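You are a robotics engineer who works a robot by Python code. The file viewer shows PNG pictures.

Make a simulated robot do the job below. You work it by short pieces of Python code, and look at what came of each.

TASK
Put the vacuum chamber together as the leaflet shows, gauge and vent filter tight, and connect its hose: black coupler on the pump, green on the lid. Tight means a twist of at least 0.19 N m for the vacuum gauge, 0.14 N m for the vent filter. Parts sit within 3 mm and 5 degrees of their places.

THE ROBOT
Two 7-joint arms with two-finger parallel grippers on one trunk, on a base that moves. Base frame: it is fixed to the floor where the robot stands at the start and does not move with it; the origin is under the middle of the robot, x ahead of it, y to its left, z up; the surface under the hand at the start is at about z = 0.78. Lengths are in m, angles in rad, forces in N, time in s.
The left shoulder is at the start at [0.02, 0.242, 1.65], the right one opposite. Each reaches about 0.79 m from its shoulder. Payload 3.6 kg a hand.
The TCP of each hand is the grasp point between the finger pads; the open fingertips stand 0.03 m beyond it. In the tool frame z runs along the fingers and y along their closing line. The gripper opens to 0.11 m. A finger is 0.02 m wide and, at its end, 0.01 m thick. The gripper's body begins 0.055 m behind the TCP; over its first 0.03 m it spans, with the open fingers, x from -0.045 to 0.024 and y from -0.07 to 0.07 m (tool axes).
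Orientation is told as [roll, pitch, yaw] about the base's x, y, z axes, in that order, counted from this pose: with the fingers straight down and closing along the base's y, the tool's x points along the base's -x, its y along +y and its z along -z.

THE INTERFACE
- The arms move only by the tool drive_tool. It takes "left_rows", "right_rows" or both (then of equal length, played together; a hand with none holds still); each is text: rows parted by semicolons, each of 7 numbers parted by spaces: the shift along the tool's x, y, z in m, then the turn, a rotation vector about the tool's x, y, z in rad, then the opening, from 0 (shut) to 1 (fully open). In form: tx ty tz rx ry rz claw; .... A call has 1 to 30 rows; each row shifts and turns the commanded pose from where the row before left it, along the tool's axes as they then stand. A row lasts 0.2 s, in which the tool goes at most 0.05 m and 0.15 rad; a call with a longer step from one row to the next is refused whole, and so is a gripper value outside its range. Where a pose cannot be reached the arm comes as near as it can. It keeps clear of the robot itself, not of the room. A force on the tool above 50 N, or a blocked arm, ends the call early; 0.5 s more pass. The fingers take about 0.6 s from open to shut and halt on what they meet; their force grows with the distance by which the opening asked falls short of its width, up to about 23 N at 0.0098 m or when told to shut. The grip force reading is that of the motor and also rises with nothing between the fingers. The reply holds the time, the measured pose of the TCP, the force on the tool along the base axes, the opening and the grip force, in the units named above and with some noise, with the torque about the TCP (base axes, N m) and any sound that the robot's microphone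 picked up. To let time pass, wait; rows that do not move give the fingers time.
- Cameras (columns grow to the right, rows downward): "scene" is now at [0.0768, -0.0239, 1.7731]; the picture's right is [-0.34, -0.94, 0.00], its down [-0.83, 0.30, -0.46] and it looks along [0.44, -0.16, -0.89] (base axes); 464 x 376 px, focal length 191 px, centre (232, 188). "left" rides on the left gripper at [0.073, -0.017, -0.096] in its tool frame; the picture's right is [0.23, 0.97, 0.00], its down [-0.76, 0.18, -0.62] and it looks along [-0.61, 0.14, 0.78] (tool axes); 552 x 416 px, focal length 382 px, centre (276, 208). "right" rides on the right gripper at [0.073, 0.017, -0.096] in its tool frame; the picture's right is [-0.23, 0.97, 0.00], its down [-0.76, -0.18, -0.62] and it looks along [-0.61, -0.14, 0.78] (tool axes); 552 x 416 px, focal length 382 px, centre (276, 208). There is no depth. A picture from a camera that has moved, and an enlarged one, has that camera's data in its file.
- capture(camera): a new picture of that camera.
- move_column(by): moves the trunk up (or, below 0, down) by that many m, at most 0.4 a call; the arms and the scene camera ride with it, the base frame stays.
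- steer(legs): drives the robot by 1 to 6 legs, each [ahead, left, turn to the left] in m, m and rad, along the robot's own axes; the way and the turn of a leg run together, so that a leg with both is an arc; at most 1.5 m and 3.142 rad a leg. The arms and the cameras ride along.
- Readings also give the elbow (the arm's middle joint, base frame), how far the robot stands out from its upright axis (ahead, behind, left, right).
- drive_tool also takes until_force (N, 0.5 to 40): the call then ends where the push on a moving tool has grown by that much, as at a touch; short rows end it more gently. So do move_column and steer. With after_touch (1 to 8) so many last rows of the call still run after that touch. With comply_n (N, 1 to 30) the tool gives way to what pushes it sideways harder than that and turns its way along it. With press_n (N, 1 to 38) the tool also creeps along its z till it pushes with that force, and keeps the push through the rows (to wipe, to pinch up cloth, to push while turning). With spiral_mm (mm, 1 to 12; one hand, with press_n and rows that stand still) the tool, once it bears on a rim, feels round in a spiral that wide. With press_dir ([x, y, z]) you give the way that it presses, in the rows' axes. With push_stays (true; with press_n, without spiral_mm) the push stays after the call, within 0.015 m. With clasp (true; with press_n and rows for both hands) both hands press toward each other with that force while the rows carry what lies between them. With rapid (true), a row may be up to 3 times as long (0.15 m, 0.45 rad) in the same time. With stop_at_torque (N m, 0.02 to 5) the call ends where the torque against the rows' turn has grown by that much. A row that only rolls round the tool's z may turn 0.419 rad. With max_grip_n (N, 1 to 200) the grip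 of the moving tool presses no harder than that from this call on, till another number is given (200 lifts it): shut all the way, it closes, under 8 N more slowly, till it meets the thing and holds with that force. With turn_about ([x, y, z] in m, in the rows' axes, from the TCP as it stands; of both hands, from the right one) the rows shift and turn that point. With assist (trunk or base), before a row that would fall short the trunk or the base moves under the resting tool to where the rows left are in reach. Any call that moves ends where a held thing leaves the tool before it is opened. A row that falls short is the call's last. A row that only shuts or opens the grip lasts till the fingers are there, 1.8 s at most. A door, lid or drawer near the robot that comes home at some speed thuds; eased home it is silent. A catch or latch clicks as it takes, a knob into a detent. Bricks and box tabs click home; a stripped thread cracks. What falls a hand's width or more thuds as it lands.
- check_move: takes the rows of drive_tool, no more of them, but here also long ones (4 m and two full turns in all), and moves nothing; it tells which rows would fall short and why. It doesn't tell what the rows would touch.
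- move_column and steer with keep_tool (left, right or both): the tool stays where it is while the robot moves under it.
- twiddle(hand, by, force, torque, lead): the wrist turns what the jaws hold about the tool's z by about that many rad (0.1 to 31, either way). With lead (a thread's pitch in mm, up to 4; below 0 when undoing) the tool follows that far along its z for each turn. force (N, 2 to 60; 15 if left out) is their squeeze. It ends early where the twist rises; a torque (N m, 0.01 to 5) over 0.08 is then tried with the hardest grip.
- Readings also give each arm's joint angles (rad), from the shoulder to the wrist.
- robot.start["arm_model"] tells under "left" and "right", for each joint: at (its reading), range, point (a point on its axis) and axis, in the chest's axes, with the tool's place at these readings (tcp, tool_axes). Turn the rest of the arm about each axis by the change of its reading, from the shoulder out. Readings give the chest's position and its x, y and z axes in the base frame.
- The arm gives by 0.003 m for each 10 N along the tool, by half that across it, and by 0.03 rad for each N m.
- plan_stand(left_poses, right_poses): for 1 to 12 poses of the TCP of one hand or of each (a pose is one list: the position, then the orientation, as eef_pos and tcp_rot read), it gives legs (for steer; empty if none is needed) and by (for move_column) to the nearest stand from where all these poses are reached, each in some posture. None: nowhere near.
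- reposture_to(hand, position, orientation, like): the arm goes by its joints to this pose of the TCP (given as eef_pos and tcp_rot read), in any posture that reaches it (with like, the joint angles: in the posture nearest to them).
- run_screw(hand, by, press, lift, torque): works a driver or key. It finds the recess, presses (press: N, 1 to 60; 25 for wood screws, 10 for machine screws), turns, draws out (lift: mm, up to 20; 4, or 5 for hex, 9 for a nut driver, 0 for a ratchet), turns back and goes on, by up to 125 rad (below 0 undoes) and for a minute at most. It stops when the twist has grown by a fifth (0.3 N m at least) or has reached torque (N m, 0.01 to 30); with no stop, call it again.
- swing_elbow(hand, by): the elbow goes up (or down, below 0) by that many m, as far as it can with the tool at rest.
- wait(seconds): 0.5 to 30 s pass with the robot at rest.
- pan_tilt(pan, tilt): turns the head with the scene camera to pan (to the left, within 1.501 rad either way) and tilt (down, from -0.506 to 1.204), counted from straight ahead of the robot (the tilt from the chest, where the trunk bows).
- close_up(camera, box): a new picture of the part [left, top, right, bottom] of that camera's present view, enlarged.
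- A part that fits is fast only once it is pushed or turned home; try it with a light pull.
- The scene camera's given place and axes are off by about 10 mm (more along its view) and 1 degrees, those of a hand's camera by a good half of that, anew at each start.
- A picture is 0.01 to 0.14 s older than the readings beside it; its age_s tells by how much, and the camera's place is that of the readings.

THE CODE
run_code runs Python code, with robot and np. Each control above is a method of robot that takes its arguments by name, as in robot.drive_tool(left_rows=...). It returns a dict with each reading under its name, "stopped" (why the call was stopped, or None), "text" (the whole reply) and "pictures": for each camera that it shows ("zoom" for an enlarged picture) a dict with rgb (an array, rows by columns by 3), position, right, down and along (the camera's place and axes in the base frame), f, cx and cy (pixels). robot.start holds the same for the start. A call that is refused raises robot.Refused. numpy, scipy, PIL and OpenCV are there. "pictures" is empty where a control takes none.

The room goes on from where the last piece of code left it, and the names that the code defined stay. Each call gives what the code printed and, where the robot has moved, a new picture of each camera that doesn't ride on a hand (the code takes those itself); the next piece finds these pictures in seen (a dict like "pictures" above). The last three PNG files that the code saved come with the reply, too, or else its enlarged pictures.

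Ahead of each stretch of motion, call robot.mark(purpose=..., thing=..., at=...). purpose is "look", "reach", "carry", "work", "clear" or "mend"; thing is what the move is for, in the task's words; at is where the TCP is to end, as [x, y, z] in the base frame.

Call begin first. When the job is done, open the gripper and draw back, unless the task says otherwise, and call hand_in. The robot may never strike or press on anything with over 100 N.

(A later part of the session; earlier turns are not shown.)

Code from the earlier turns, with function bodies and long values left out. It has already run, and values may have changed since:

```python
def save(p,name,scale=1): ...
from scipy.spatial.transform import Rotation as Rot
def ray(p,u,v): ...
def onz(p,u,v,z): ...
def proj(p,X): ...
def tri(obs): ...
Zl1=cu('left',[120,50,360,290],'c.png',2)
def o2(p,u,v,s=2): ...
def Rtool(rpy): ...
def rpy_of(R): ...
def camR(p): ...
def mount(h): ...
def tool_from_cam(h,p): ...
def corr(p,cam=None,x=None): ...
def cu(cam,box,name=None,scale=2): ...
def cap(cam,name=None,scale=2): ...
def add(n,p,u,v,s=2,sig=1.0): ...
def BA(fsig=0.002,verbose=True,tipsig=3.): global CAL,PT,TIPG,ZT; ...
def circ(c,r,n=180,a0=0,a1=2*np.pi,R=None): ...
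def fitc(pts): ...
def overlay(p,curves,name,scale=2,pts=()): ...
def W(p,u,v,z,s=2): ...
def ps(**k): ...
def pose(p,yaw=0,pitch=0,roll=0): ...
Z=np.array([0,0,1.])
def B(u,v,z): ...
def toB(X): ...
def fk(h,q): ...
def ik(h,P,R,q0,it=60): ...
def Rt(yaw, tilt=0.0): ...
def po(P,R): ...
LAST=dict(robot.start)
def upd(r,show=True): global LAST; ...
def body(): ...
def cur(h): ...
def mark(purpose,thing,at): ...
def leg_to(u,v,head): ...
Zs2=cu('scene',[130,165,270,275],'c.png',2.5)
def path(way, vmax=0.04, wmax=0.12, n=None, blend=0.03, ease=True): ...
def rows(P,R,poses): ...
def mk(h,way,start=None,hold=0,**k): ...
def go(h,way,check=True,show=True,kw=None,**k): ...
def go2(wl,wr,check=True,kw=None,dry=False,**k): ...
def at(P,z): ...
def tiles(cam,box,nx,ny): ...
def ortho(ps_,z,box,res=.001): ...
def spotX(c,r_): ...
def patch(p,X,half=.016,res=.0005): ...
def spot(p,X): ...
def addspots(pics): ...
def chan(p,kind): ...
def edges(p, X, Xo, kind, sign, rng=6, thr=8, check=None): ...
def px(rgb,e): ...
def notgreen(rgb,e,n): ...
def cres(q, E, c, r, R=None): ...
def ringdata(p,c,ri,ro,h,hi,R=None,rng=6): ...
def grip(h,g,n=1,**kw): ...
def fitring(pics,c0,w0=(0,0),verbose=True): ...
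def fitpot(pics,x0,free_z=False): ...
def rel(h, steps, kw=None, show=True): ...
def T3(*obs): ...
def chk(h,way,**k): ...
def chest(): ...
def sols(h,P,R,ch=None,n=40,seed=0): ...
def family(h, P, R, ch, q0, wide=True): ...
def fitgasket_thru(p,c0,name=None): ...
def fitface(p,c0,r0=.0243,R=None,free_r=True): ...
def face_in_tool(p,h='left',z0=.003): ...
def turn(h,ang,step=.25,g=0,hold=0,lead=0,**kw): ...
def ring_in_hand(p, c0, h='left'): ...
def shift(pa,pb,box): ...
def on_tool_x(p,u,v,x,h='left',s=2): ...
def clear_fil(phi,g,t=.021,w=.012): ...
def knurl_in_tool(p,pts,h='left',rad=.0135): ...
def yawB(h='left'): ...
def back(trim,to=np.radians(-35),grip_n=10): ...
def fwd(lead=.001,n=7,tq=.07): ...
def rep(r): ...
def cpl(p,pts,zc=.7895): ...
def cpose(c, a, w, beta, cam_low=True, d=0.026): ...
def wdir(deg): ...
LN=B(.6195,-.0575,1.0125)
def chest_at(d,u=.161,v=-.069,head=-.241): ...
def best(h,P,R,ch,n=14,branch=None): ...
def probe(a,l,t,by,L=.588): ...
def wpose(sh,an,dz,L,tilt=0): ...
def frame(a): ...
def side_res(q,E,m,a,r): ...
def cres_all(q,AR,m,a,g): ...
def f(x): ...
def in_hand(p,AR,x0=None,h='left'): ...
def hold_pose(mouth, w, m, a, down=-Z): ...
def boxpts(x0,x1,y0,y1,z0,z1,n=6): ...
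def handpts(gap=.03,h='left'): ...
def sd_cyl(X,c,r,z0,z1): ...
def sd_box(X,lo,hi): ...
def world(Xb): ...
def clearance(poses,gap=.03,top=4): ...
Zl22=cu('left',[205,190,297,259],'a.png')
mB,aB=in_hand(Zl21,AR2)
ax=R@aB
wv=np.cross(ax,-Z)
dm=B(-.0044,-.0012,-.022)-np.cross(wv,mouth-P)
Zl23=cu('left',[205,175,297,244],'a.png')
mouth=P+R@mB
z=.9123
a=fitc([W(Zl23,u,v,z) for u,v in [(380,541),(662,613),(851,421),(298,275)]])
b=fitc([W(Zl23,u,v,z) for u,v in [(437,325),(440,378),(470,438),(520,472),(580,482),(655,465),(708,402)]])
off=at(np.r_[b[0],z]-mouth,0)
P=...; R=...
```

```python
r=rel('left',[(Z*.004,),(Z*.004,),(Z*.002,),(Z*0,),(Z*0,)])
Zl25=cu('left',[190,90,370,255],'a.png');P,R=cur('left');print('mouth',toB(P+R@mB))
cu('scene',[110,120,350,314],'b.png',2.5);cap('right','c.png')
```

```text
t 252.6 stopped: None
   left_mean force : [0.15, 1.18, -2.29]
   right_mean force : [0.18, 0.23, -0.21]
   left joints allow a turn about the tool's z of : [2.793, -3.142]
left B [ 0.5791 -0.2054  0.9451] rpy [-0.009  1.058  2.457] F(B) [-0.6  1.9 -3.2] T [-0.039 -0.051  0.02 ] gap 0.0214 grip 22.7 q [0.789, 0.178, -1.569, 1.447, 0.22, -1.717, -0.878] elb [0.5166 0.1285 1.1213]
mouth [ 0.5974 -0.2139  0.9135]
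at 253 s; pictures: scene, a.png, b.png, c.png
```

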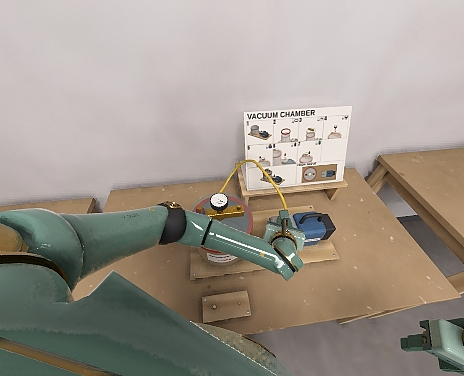

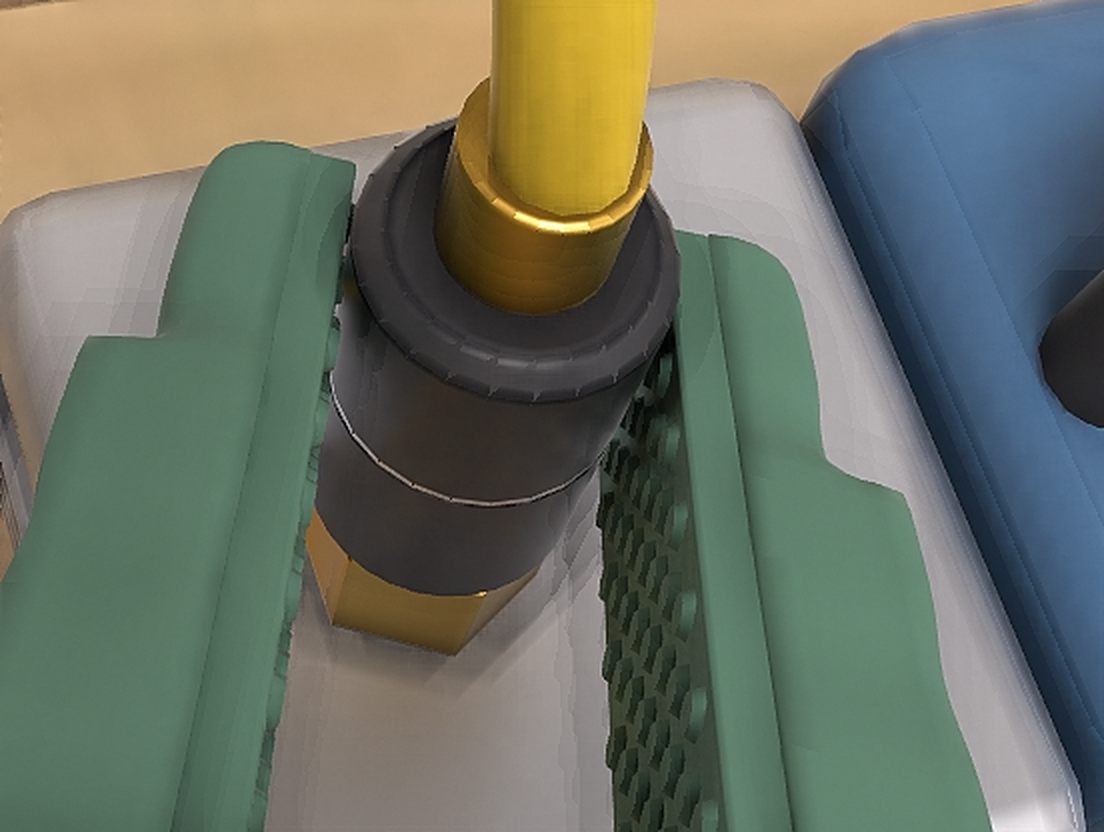

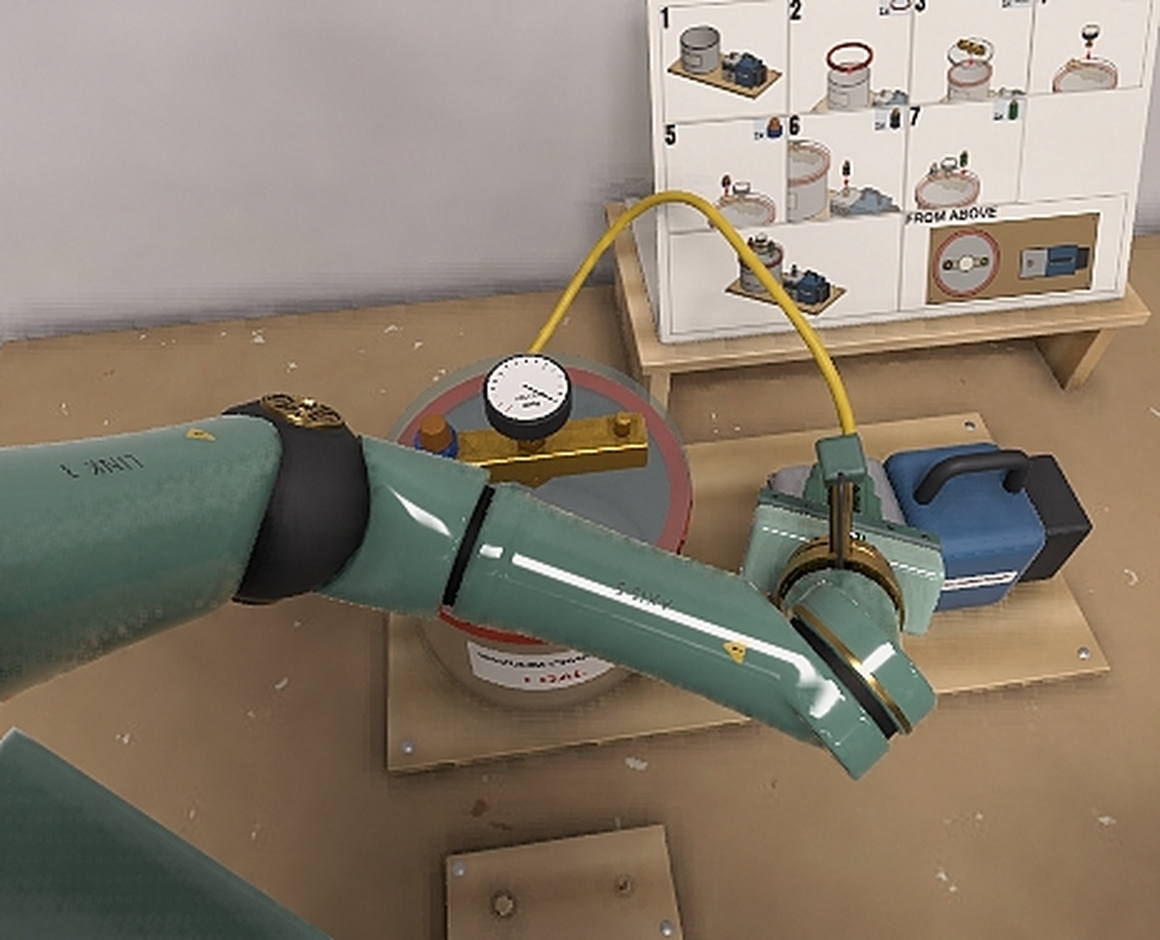

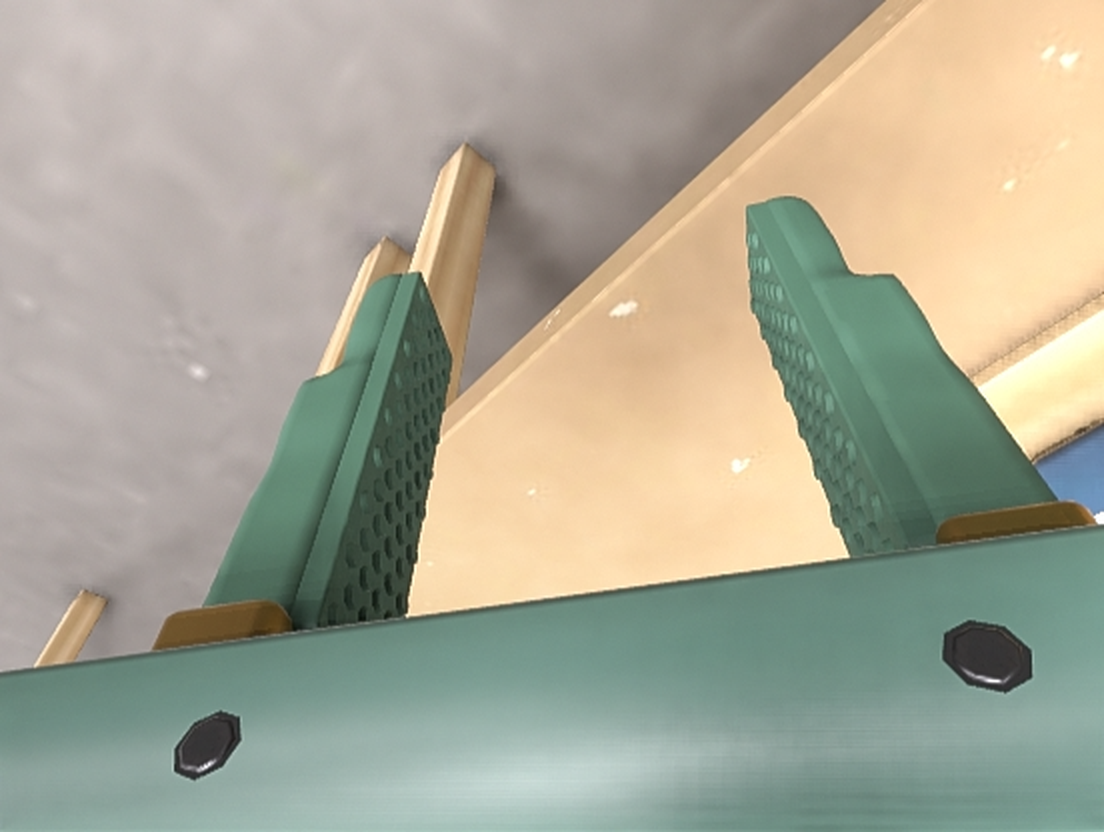

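```python
P,R=cur('left')
mark('clear','black coupler',P-R[:,2]*.04+Z*.02)
r=rel('left',[(-Z*.001,None,.38)],show=False)
way=[(P-R[:,2]*.04+Z*.01,R,.4),(B(.515,-.10,1.085),Rt(np.radians(160),-.65),.42),(B(.53,.06,1.11),Rt(np.radians(170),-.4),.42),(B(.61,.20,1.07),Rt(np.radians(180),-.25),.42)]
ps_=mk('left',way,vmax=.04)[1];cl=clearance(ps_,.045,6);print(cl,chk('left',way,vmax=.04))
for Pw,Rw,_ in way:
    S=family('left',Pw,Rw,chest(),np.array(LAST['left_joint angles']),wide=False);print(toB(Pw),[(np.round(e,2).tolist()) for q,e in S[::3]])
```

```text
[(('body', 'lid'), (0.0284, 0)), (('fing', 'pump'), (0.033, 0)), (('body', 'pot'), (0.0384, 0)), (('up', 'lid'), (0.0422, 0)), (('fing', 'handle'), (0.0441, 0)), (('fing', 'gauge'), (0.0449, 7))] ('left hand would fall short: row 9, 10, 11, 12 (row 9: joint 4 at its end (1 is at the shoulder); short by 0.017 m and 0.035 rad; another posture of the arm reaches the last pose; with assist the robot looks for a place from which the rows are in reach)', 15)
[ 0.5472 -0.1905  0.9746] [[0.52, -0.01, 1.31], [0.56, 0.05, 1.23], [0.54, 0.11, 1.15], [0.51, 0.14, 1.11], [0.44, 0.17, 1.07], [0.36, 0.16, 1.04], [0.27, 0.14, 1.06]]
[ 0.515 -0.1    1.085] [[0.44, 0.17, 1.06], [0.4, 0.16, 1.05], [0.33, 0.14, 1.05], [0.26, 0.12, 1.06]]
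[0.53 0.06 1.11] []
[0.61 0.2  1.07] [[0.52, 0.47, 1.33], [0.52, 0.47, 1.34], [0.52, 0.47, 1.34], [0.52, 0.47, 1.34], [0.52, 0.47, 1.35], [0.58, 0.28, 1.53], [0.57, 0.35, 1.5], [0.56, 0.42, 1.44]]
at 254 s; pictures: scene
```

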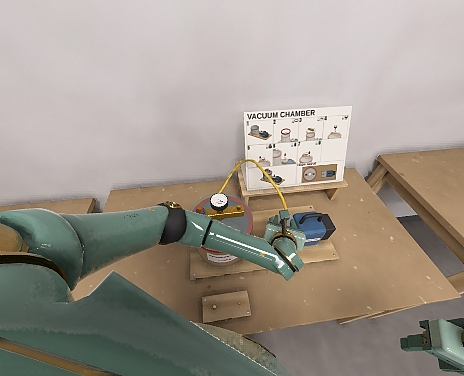

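```python
way=[(P-R[:,2]*.035+Z*.012,R,.4),(B(.575,-.125,1.09),Rt(np.radians(160),-.55),.42),(B(.61,-.01,1.125),Rt(np.radians(168),-.2),.42),(B(.64,.12,1.115),Rt(np.radians(175),-.08),.42),(B(.66,.21,1.07),Rt(np.radians(180),-.05),.42)]
ps_=mk('left',way,vmax=.04)[1];cl=clearance(ps_,.045,5);c=chk('left',way,vmax=.04);print(cl,c)
if 'short' not in c[0] and cl[0][1][0]>.015:
    mark('reach','green coupler',B(.72,.17,.815))
    r=go('left',way,vmax=.04)
    L24=cap('left','b.png');Zs38=cu('scene',[130,135,330,297],'a.png',2.5)
```

```text
[(('fing', 'gauge'), (0.0245, 7)), (('body', 'lid'), (0.0282, 0)), (('fing', 'pump'), (0.034, 0)), (('body', 'pot'), (0.0384, 0)), (('up', 'lid'), (0.0422, 0))] ('every row is in reach', 16)
16 rows
t 257.4 stopped: None
   left joints allow a turn about the tool's z of : [1.571, -4.363]
left B [0.6615 0.2109 1.0705] rpy [0.002 0.054 2.905] F(B) [-0.4 -0.6  0.5] T [ 0.012 -0.049 -0.02 ] gap 0.0454 grip 0.1 q [0.155, 1.511, -0.401, 2.155, 1.789, -1.609, -1.424] elb [0.5301 0.4636 1.3258]
at 257 s; pictures: scene, b.png, a.png
```

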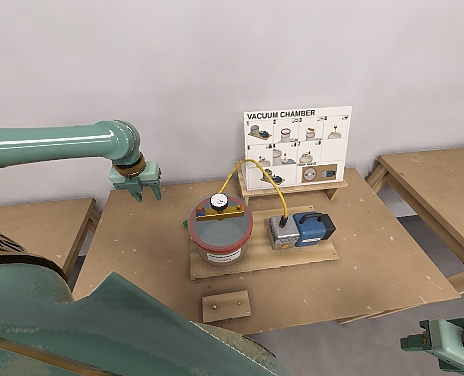

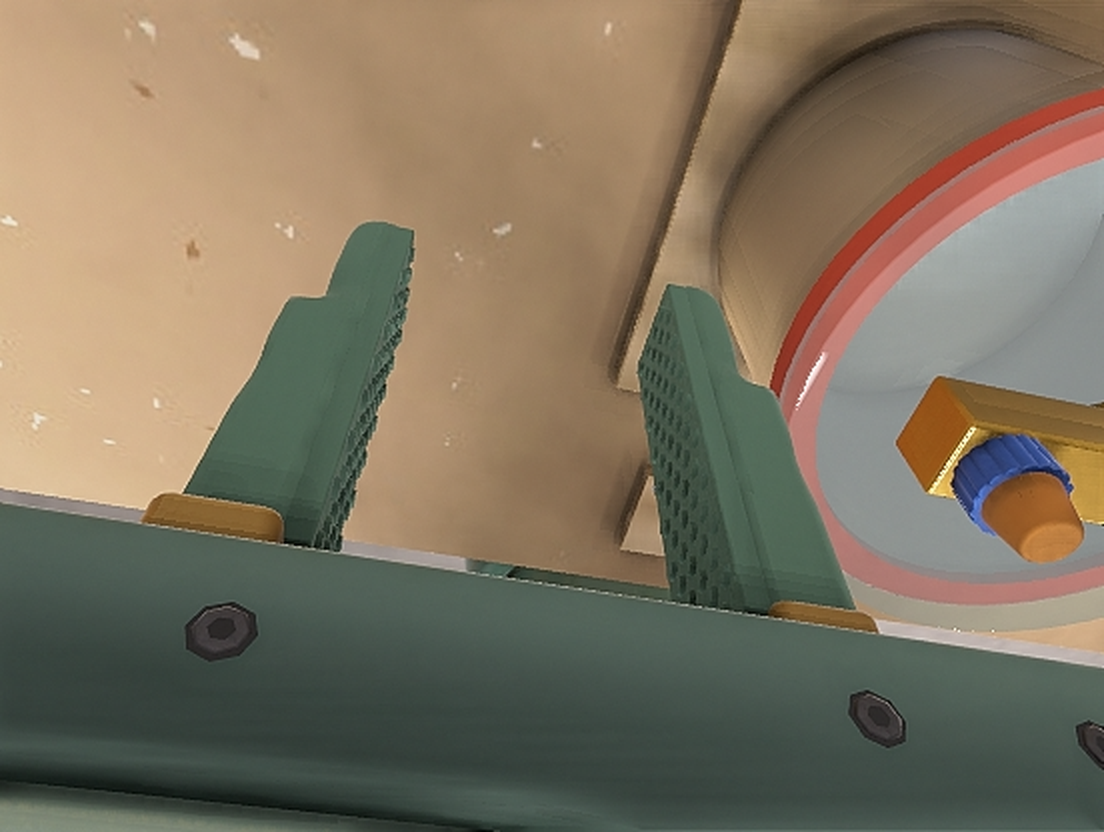

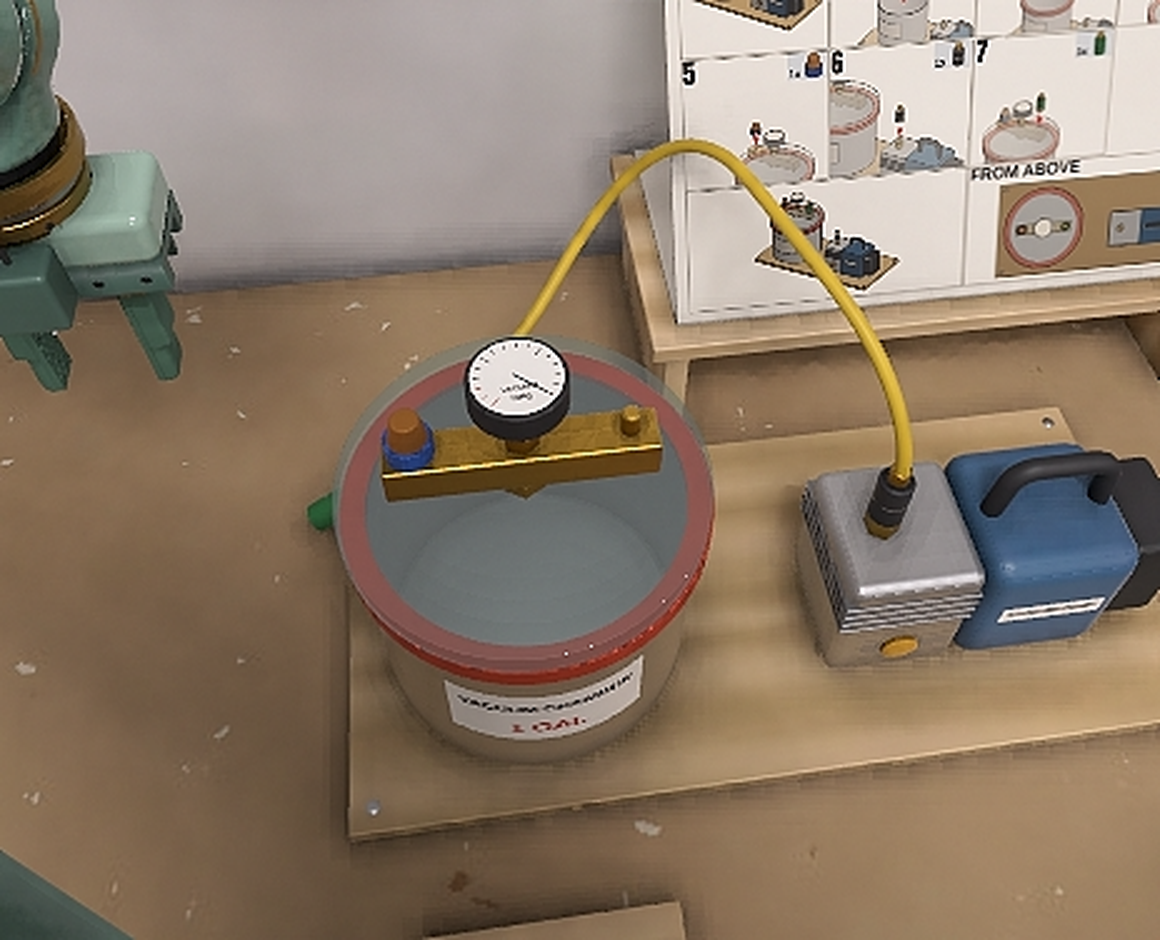

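```python
Zs39=cu('scene',[170,205,207,235],'a.png');cu('left',[280,0,460,100],'b.png')
print([toB(W(Zs38,315,516,z,2.5)) for z in (.785,.79,.8)])
for u,v in ((521,335),(560,270),(610,200),(690,147),(790,225),(870,335),(905,440)):
    print((u,v),[np.round(toB(W(Zs38,u,v,z,2.5)),3).tolist() for z in (.86,.92,.98,1.04,1.10)])
```

```text
[array([0.7212, 0.1544, 0.785 ]), array([0.7181, 0.1534, 0.79  ]), array([0.7118, 0.1515, 0.8   ])]
(521, 335) [[0.812, -0.009, 0.86], [0.761, -0.007, 0.92], [0.71, -0.004, 0.98], [0.66, -0.002, 1.04], [0.609, 0.001, 1.1]]
(560, 270) [[0.875, -0.046, 0.86], [0.819, -0.04, 0.92], [0.762, -0.034, 0.98], [0.705, -0.028, 1.04], [0.648, -0.022, 1.1]]
(610, 200) [[0.951, -0.097, 0.86], [0.887, -0.086, 0.92], [0.823, -0.076, 0.98], [0.759, -0.065, 1.04], [0.695, -0.054, 1.1]]
(690, 147) [[1.01, -0.177, 0.86], [0.941, -0.159, 0.92], [0.871, -0.141, 0.98], [0.802, -0.122, 1.04], [0.732, -0.104, 1.1]]
(790, 225) [[0.903, -0.24, 0.86], [0.843, -0.216, 0.92], [0.784, -0.192, 0.98], [0.724, -0.168, 1.04], [0.665, -0.144, 1.1]]
(870, 335) [[0.779, -0.27, 0.86], [0.731, -0.243, 0.92], [0.683, -0.216, 0.98], [0.636, -0.189, 1.04], [0.588, -0.162, 1.1]]
(905, 440) [[0.683, -0.266, 0.86], [0.644, -0.239, 0.92], [0.605, -0.213, 0.98], [0.567, -0.186, 1.04], [0.528, -0.159, 1.1]]
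at 257 s; pictures: a.png, b.png
```

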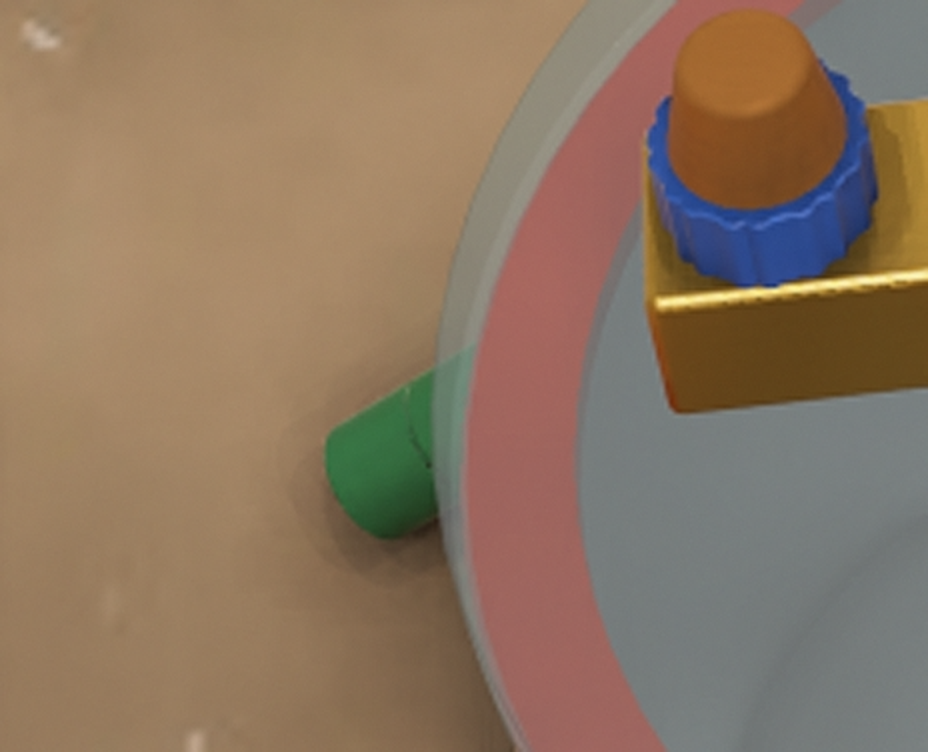

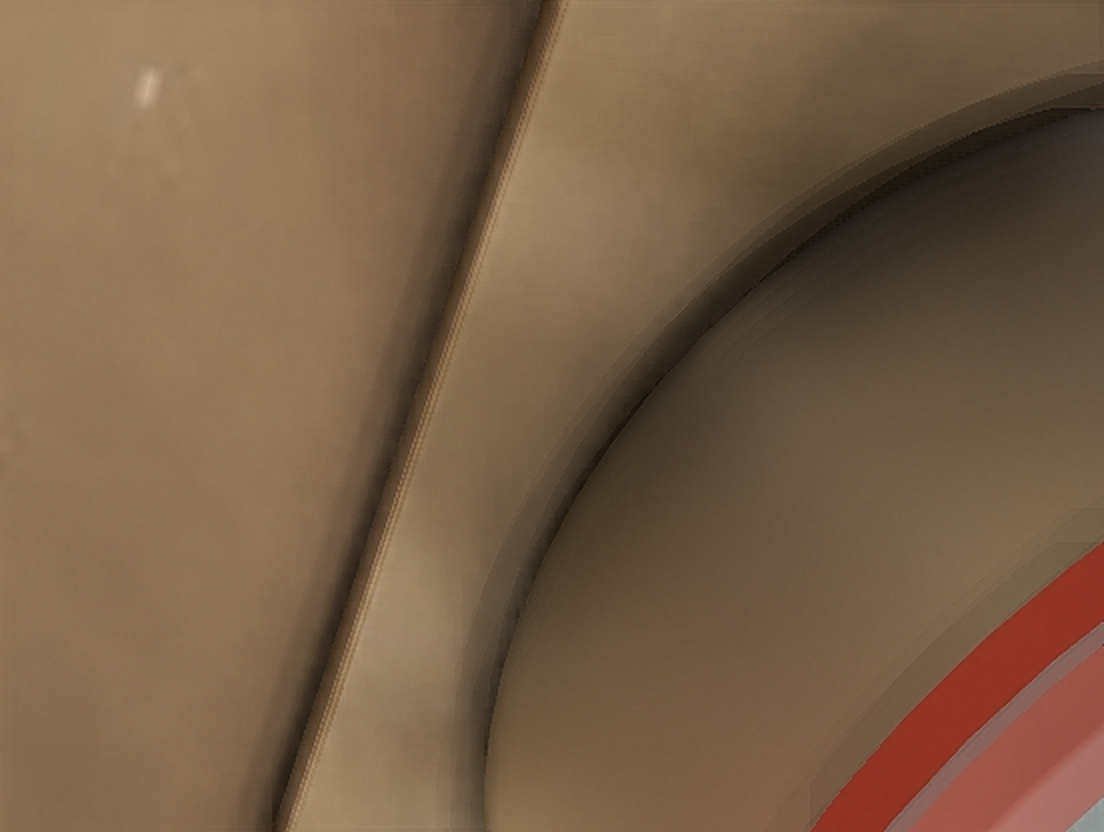

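```python
aG=B(-.3,.75,-.6);aG/=np.linalg.norm(aG);MG=B(.722,.152,.787)
def wperp(a,roll=0):
    w=-Z-a*(-Z@a);w/=np.linalg.norm(w);return Rot.from_rotvec(a*roll).as_matrix()@w
PG,RG=cpose(MG-aG*.02,aG,wperp(aG),np.radians(75),False,d=.023)
print(toB(PG),toB(RG[:,2]),toB(RG[:,0]),clearance([(PG,RG,0)],.036,5))
way=[(PG-RG[:,2]*.12,RG,.4)]
ps_=mk('left',way,vmax=.04)[1];cl=clearance(ps_,.045,4);c=chk('left',way+[(PG,RG,.35)],vmax=.04);print(cl,c)
if 'short' not in c[0] and cl[0][1][0]>.012:
    r=go('left',way,vmax=.04)
    L25=cap('left','b.png');Zs40=cu('scene',[130,135,330,297],'a.png',2.5)
```

```text
[0.7248 0.145  0.8203] [ 0.1367 -0.3419 -0.9297] [ 0.3453 -0.8633  0.3682] [(('fing', 'board'), (0.0012, 0)), (('fing', 'table'), (0.0106, 0)), (('up', 'lid'), (0.0144, 0)), (('up', 'pot'), (0.0201, 0)), (('body', 'pot'), (0.0227, 0))]
[(('fing', 'lid'), (0.0575, 8)), (('body', 'lid'), (0.0602, 11)), (('fing', 'pot'), (0.0668, 8)), (('body', 'filter'), (0.0707, 7))] ('left hand would fall short: row 14 (row 14: joint 3, 7 at its end (1 is at the shoulder); short by 0.012 m and 0.017 rad; another posture of the arm reaches the last pose; with assist the robot looks for a place from which the rows are in reach)', 15)
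at 257 s; pictures: scene
```

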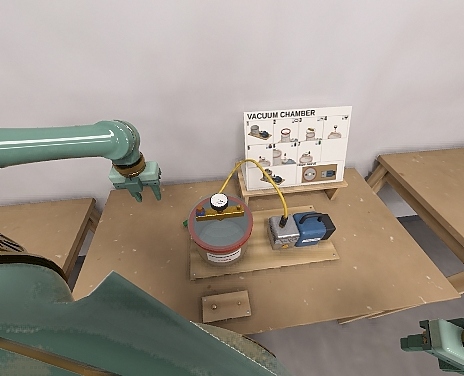

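```python
for d in (.30,.40,.46):
    ch=chest_at(d,.161,.05,-.843);print(d)
    for q,e in family('left',PG,RG,ch,np.array([.2,1.0,-.4,1.4,1.5,-1.2,-2.8]))[::2]: print('  ',np.round(q,2),np.round(e,2))
```

```text
0.3
   [ 1.29  0.86 -2.47  1.3   2.46 -0.06 -3.99] [0.62 0.3  1.26]
   [ 1.26  0.88 -2.4   1.3   2.1  -0.1  -3.66] [0.61 0.31 1.26]
   [ 1.16  0.94 -2.21  1.3   1.78 -0.19 -3.4 ] [0.61 0.33 1.25]
   [ 0.95  1.   -1.85  1.3   1.62 -0.36 -3.33] [0.59 0.35 1.22]
   [ 0.71  1.01 -1.46  1.3   1.52 -0.52 -3.33] [0.57 0.37 1.2 ]
   [ 0.47  0.97 -1.07  1.3   1.44 -0.69 -3.35] [0.54 0.38 1.18]
   [ 0.26  0.86 -0.68  1.3   1.36 -0.88 -3.4 ] [0.51 0.38 1.14]
   [ 0.19  0.79 -0.49  1.3   1.31 -0.99 -3.44] [0.49 0.37 1.13]
   [ 0.1   0.59 -0.14  1.3   1.19 -1.21 -3.53] [0.46 0.34 1.09]
   [ 0.11  0.35  0.19  1.3   1.04 -1.43 -3.66] [0.43 0.29 1.06]
   [ 0.19  0.13  0.5   1.3   0.85 -1.59 -3.83] [0.42 0.23 1.05]
   [ 0.33 -0.05  0.81  1.3   0.63 -1.67 -4.04] [0.42 0.17 1.06]
   [ 0.5  -0.17  1.12  1.3   0.4  -1.67 -4.26] [0.43 0.12 1.08]
   [ 0.69 -0.22  1.43  1.3   0.15 -1.61 -4.49] [0.46 0.09 1.1 ]
0.4
   [ 1.71  1.14 -2.55  1.72  1.38 -0.31 -2.9 ] [0.62 0.36 1.23]
   [ 1.53  1.21 -2.28  1.72  1.41 -0.44 -2.96] [0.61 0.38 1.21]
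   [ 1.24  1.27 -1.91  1.72  1.42 -0.57 -3.  ] [0.59 0.4  1.19]
   [ 0.93  1.28 -1.53  1.72  1.42 -0.67 -3.03] [0.58 0.41 1.17]
   [ 0.63  1.26 -1.15  1.72  1.42 -0.78 -3.06] [0.57 0.42 1.15]
   [ 0.34  1.19 -0.77  1.72  1.41 -0.92 -3.09] [0.55 0.42 1.12]
   [ 0.12  1.05 -0.41  1.72  1.39 -1.12 -3.13] [0.52 0.42 1.08]
   [ 0.05  0.94 -0.25  1.72  1.38 -1.25 -3.16] [0.5  0.41 1.06]
   [ 0.01  0.68  0.04  1.72  1.32 -1.55 -3.23] [0.46 0.37 1.  ]
   [ 0.07  0.39  0.28  1.72  1.24 -1.83 -3.33] [0.43 0.31 0.96]
   [ 0.19  0.12  0.53  1.72  1.09 -2.06 -3.49] [0.42 0.23 0.94]
   [ 0.35 -0.1   0.79  1.72  0.89 -2.18 -3.7 ] [0.42 0.15 0.95]
   [ 0.54 -0.24  1.04  1.72  0.64 -2.18 -3.96] [0.43 0.09 0.98]
   [ 0.74 -0.32  1.29  1.72  0.39 -2.1  -4.22] [0.46 0.05 1.01]
0.46
   [ 1.98  1.35 -2.55  1.92  1.46 -0.58 -2.92] [0.6  0.41 1.19]
   [ 1.8   1.39 -2.32  1.92  1.46 -0.65 -2.93] [0.59 0.41 1.17]
   [ 1.47  1.43 -1.95  1.92  1.47 -0.73 -2.95] [0.59 0.42 1.16]
   [ 1.14  1.43 -1.59  1.92  1.47 -0.78 -2.96] [0.58 0.43 1.15]
   [ 0.8   1.43 -1.22  1.92  1.48 -0.84 -2.96] [0.57 0.43 1.14]
   [ 0.48  1.4  -0.85  1.93  1.48 -0.91 -2.97] [0.56 0.43 1.12]
   [ 0.18  1.31 -0.48  1.93  1.48 -1.03 -2.99] [0.55 0.44 1.1 ]
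   [ 0.07  1.24 -0.31  1.93  1.48 -1.14 -3.  ] [0.54 0.44 1.07]
   [-0.03  0.99 -0.03  1.93  1.48 -1.43 -3.03] [0.5  0.42 1.01]
   [ 0.01  0.7   0.17  1.93  1.46 -1.77 -3.06] [0.47 0.38 0.95]
   [ 0.1   0.41  0.36  1.93  1.42 -2.11 -3.11] [0.44 0.31 0.9 ]
   [ 0.24  0.13  0.57  1.93  1.35 -2.42 -3.21] [0.43 0.22 0.88]
   [ 0.43 -0.1   0.79  1.93  1.17 -2.59 -3.39] [0.44 0.14 0.89]
   [ 0.61 -0.24  1.    1.93  0.91 -2.58 -3.66] [0.45 0.08 0.92]
at 257 s; pictures: none, as the robot has not moved
```

```python
for beta in (60,70,80):
    b=np.radians(beta)
    for roll in (-30,-15,0,15,30):
        Pg,Rg=cpose(MG-aG*.02,aG,wperp(aG,np.radians(roll)),b,True,d=.024)
        S=family('left',Pg,Rg,chest(),np.array([.3,.9,-.8,1.3,1.4,-.9,-.2]))
        print(beta,roll,np.round(toB(Rg[:,2]),2),[(k,v[0]) for k,v in clearance([(Pg,Rg,0)],.034,3)],np.round(S[len(S)//2][0],2) if S else None)
    for wd in (0,-15):
        Pi,Ri=cpose(LN+Z*.004,-Z,wdir(wd),b,True,d=.024);S=family('left',Pi,Ri,chest(),np.array([.8,.4,-1.4,2,.5,-1.9,2.3]))
        print('  insert',wd,[(k,v[0]) for k,v in clearance([(Pi,Ri,0),(Pi+Z*.02,Ri,0),(Pi+Z*.04,Ri,0)],.022,3)],[(np.round(q[[3,5,6]],2).tolist(),np.round(e,2).tolist()) for q,e in S[::5]])
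```

```text
60 -30 [ 0.42  0.12 -0.9 ] [(('up', 'pot'), -0.0415), (('body', 'pot'), -0.0386), (('wrist', 'pot'), -0.0204)] [ 0.22  0.65 -0.63  1.45  0.59 -1.4   0.69]
60 -15 [ 0.24 -0.01 -0.97] [(('up', 'pot'), -0.0254), (('body', 'pot'), -0.0227), (('up', 'lid'), -0.0125)] [ 0.22  0.66 -0.5   1.39  0.87 -1.36  0.28]
60 0 [ 0.04 -0.11 -0.99] [(('up', 'lid'), -0.0111), (('up', 'pot'), -0.005), (('body', 'pot'), -0.0043)] [ 0.31  0.69 -0.5   1.24  1.21 -1.38 -0.06]
60 15 [-0.17 -0.17 -0.97] [(('fing', 'board'), 0.0041), (('up', 'lid'), 0.0074), (('fing', 'table'), 0.0081)] [ 0.51  0.7  -0.68  0.96  1.6  -1.43 -0.39]
60 30 [-0.39 -0.2  -0.9 ] [(('fing', 'board'), 0.0009), (('fing', 'table'), 0.0029), (('up', 'lid'), 0.0285)] [ 0.85  0.47 -0.87  0.19  1.91 -1.6  -0.92]
  insert 0 [(('fing', 'bar'), 0.0083), (('fing', 'gauge'), 0.0112), (('body', 'gauge'), 0.0365)] [([1.97, -2.02, 3.56], [0.57, 0.03, 1.36]), ([1.97, -2.67, 3.44], [0.61, 0.15, 1.23]), ([1.97, -2.65, 2.83], [0.54, 0.21, 1.12]), ([1.97, -2.33, 2.26], [0.46, 0.23, 1.07]), ([1.97, -1.79, 1.6], [0.34, 0.2, 1.04])]
  insert -15 [(('fing', 'gauge'), 0.0065), (('fing', 'bar'), 0.0083), (('body', 'gauge'), 0.0234)] [([2.11, -2.06, 3.43], [0.6, 0.08, 1.35]), ([2.11, -2.32, 2.92], [0.61, 0.2, 1.22]), ([2.11, -2.19, 2.4], [0.55, 0.26, 1.13]), ([2.11, -1.81, 1.7], [0.42, 0.27, 1.05]), ([2.11, -1.26, 0.99], [0.26, 0.2, 1.04])]
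70 -30 [ 0.51 -0.02 -0.86] [(('up', 'pot'), -0.0406), (('body', 'pot'), -0.0343), (('wrist', 'pot'), -0.0169)] [ 0.17  0.75 -0.71  1.51  0.44 -1.14  0.75]
70 -15 [ 0.32 -0.16 -0.93] [(('up', 'pot'), -0.018), (('body', 'pot'), -0.0136), (('up', 'lid'), -0.0125)] [ 0.18  0.8  -0.62  1.46  0.83 -1.02  0.29]
70 0 [ 0.11 -0.27 -0.96] [(('up', 'lid'), -0.002), (('fing', 'board'), 0.0027), (('body', 'pot'), 0.0043)] [ 0.27  0.82 -0.62  1.3   1.31 -1.05 -0.18]
70 15 [-0.13 -0.34 -0.93] [(('fing', 'board'), 0.0041), (('fing', 'table'), 0.0066), (('up', 'lid'), 0.0196)] [ 0.36  0.68 -0.43  1.    1.6  -1.38 -0.55]
70 30 [-0.36 -0.37 -0.86] [(('fing', 'board'), 0.0004), (('fing', 'table'), 0.0016), (('body', 'lid'), 0.0413)] [ 0.75  0.46 -0.06  0.21  1.38 -1.67 -1.01]
  insert 0 [(('fing', 'bar'), 0.0086), (('fing', 'gauge'), 0.0125), (('cam', 'lid'), 0.0366)] [([1.9, -2.84, 3.14], [0.55, 0.2, 1.13]), ([1.9, -2.49, 2.59], [0.5, 0.22, 1.09]), ([1.9, -1.95, 1.94], [0.39, 0.23, 1.04]), ([1.9, -1.27, 1.43], [0.25, 0.18, 1.05])]
  insert -15 [(('fing', 'gauge'), 0.0065), (('fing', 'bar'), 0.0086), (('cam', 'lid'), 0.0228)] [([2.04, -2.41, 3.64], [0.6, 0.08, 1.31]), ([2.04, -2.47, 3.01], [0.6, 0.2, 1.19]), ([2.04, -2.2, 2.46], [0.54, 0.26, 1.12]), ([2.04, -1.72, 1.82], [0.43, 0.28, 1.06]), ([2.05, -1.09, 1.19], [0.27, 0.23, 1.04])]
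80 -30 [ 0.59 -0.16 -0.79] [(('up', 'pot'), -0.0294), (('body', 'pot'), -0.0234), (('wrist', 'lid'), -0.0074)] [ 0.01  0.72 -0.55  1.53  0.21 -0.88  0.67]
80 -15 [ 0.4  -0.3  -0.87] [(('up', 'lid'), -0.0085), (('up', 'pot'), -0.0065), (('body', 'pot'), -0.0052)] [ 0.13  0.88 -0.68  1.47  0.72 -0.69  0.28]
80 0 [ 0.17 -0.42 -0.89] [(('fing', 'board'), 0.0017), (('fing', 'table'), 0.011), (('up', 'lid'), 0.0111)] [ 0.25  0.91 -0.74  1.3   1.44 -0.71 -0.38]
80 15 [-0.08 -0.49 -0.87] [(('fing', 'board'), 0.0053), (('fing', 'table'), 0.0055), (('up', 'lid'), 0.0348)] [ 0.25  0.61 -0.17  0.99  1.62 -1.36 -0.73]
80 30 [-0.32 -0.53 -0.79] [(('fing', 'table'), 0.0006), (('fing', 'board'), 0.0006), (('body', 'table'), 0.0438)] None
  insert 0 [(('fing', 'bar'), 0.0091), (('fing', 'gauge'), 0.0126), (('cam', 'lid'), 0.0235)] [([1.8, -2.84, 3.11], [0.53, 0.19, 1.12]), ([1.8, -2.48, 2.64], [0.5, 0.22, 1.09]), ([1.8, -1.9, 2.05], [0.39, 0.23, 1.04]), ([1.8, -1.21, 1.65], [0.26, 0.19, 1.05])]
  insert -15 [(('fing', 'gauge'), 0.0067), (('cam', 'lid'), 0.0086), (('fing', 'bar'), 0.0091)] [([1.95, -2.84, 3.63], [0.6, 0.14, 1.22]), ([1.95, -2.49, 2.93], [0.57, 0.22, 1.16]), ([1.95, -2.11, 2.41], [0.52, 0.26, 1.1]), ([1.95, -1.54, 1.85], [0.4, 0.29, 1.05]), ([1.95, -0.82, 1.38], [0.24, 0.23, 1.05])]
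at 257 s; pictures: none, as the robot has not moved
```

```python
PG,RG=cpose(MG-aG*.02,aG,wperp(aG,np.radians(12)),np.radians(75),True,d=.024)
way=[(PG-RG[:,2]*.11,RG,.4)]
ps_=mk('left',way,vmax=.04,wmax=.14)[1];cl=clearance(ps_,.045,4);c=chk('left',way+[(PG,RG,.35)],vmax=.04,wmax=.14);print(cl,c)
if 'short' not in c[0] and cl[0][1][0]>.012:
    r=go('left',way,vmax=.04,wmax=.14)
    L25=cap('left','b.png');Zs40=cu('scene',[130,135,330,297],'a.png',2.5)
```

```text
[(('body', 'lid'), (0.0729, 15)), (('fing', 'lid'), (0.0767, 13)), (('fing', 'pot'), (0.0827, 15)), (('body', 'pot'), (0.0909, 15))] ('every row is in reach', 18)
16 rows
t 260.9 stopped: None
   left joints allow a turn about the tool's z of : [2.618, -3.491]
left B [0.7366 0.1936 0.92  ] rpy [-0.184 -0.382 -1.485] F(B) [ 0.7  0.2 -0.8] T [ 0.015  0.024 -0.01 ] gap 0.044 grip 0.1 q [0.185, 1.065, -0.431, 1.415, 1.857, -1.267, -0.421] elb [0.5207 0.4202 1.1931]
at 261 s; pictures: scene, b.png, a.png
```

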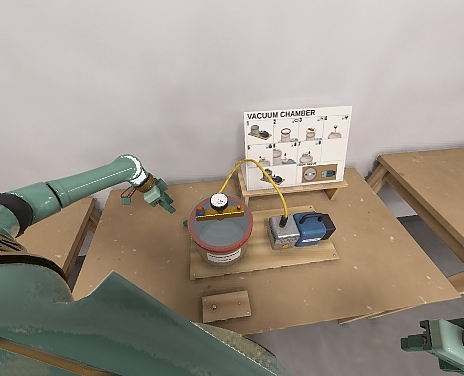

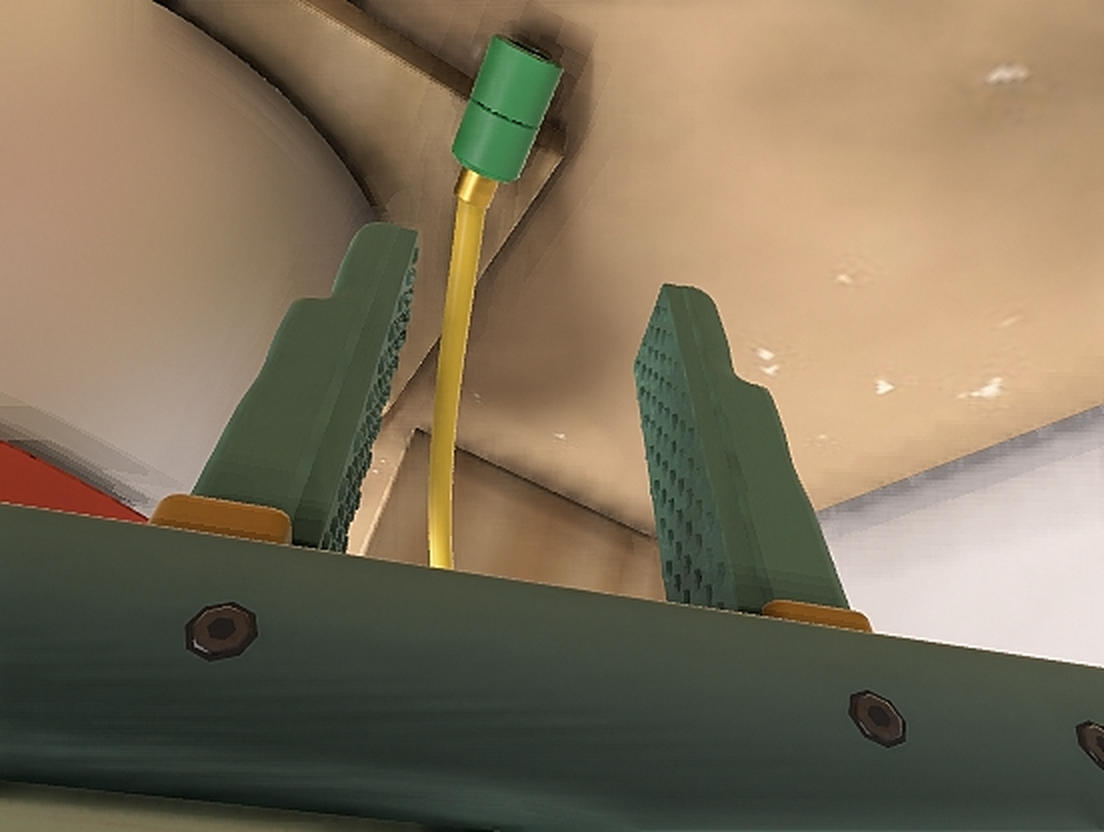

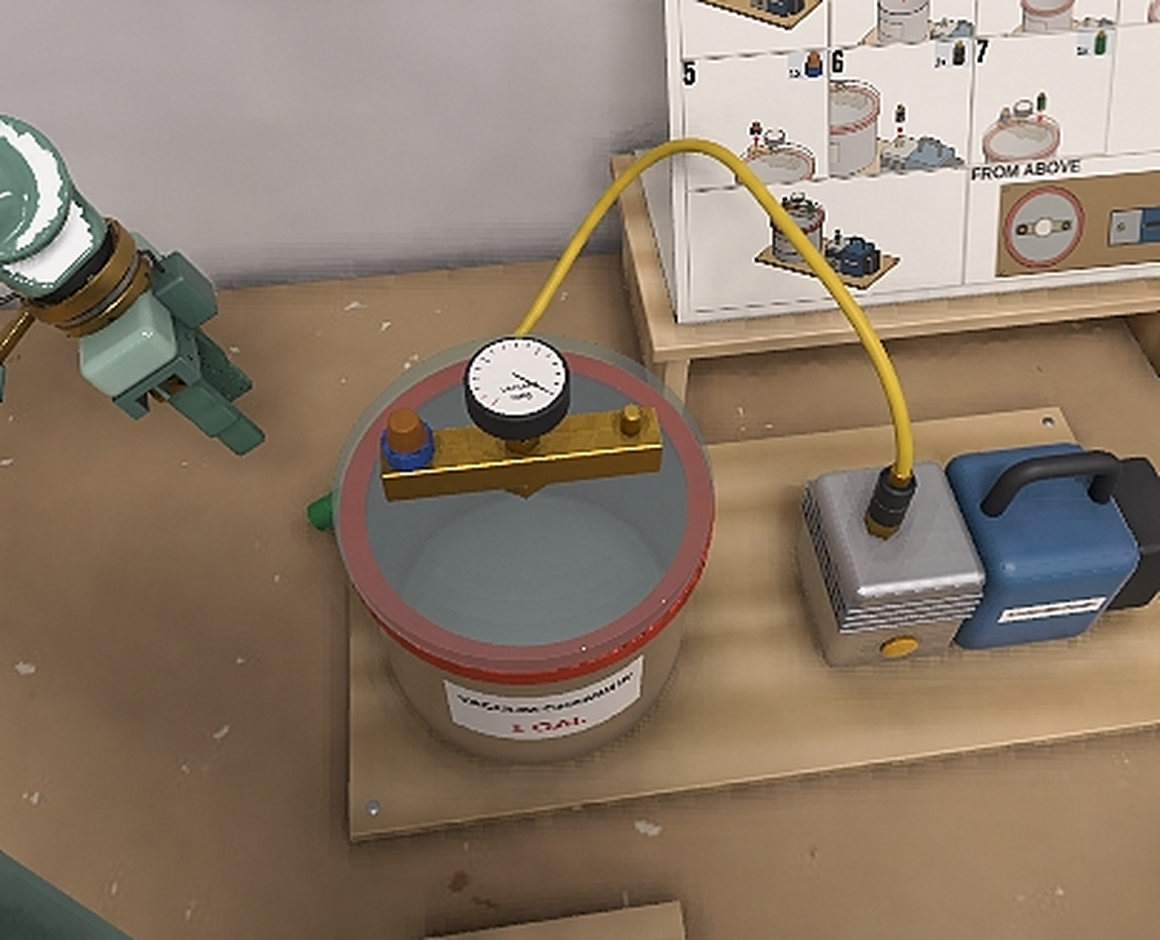

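```python
Zl26=cu('left',[185,8,325,113],'a.png');Zs41=cu('scene',[170,205,207,235],'b.png')
```

```text
at 261 s; pictures: a.png, b.png
```

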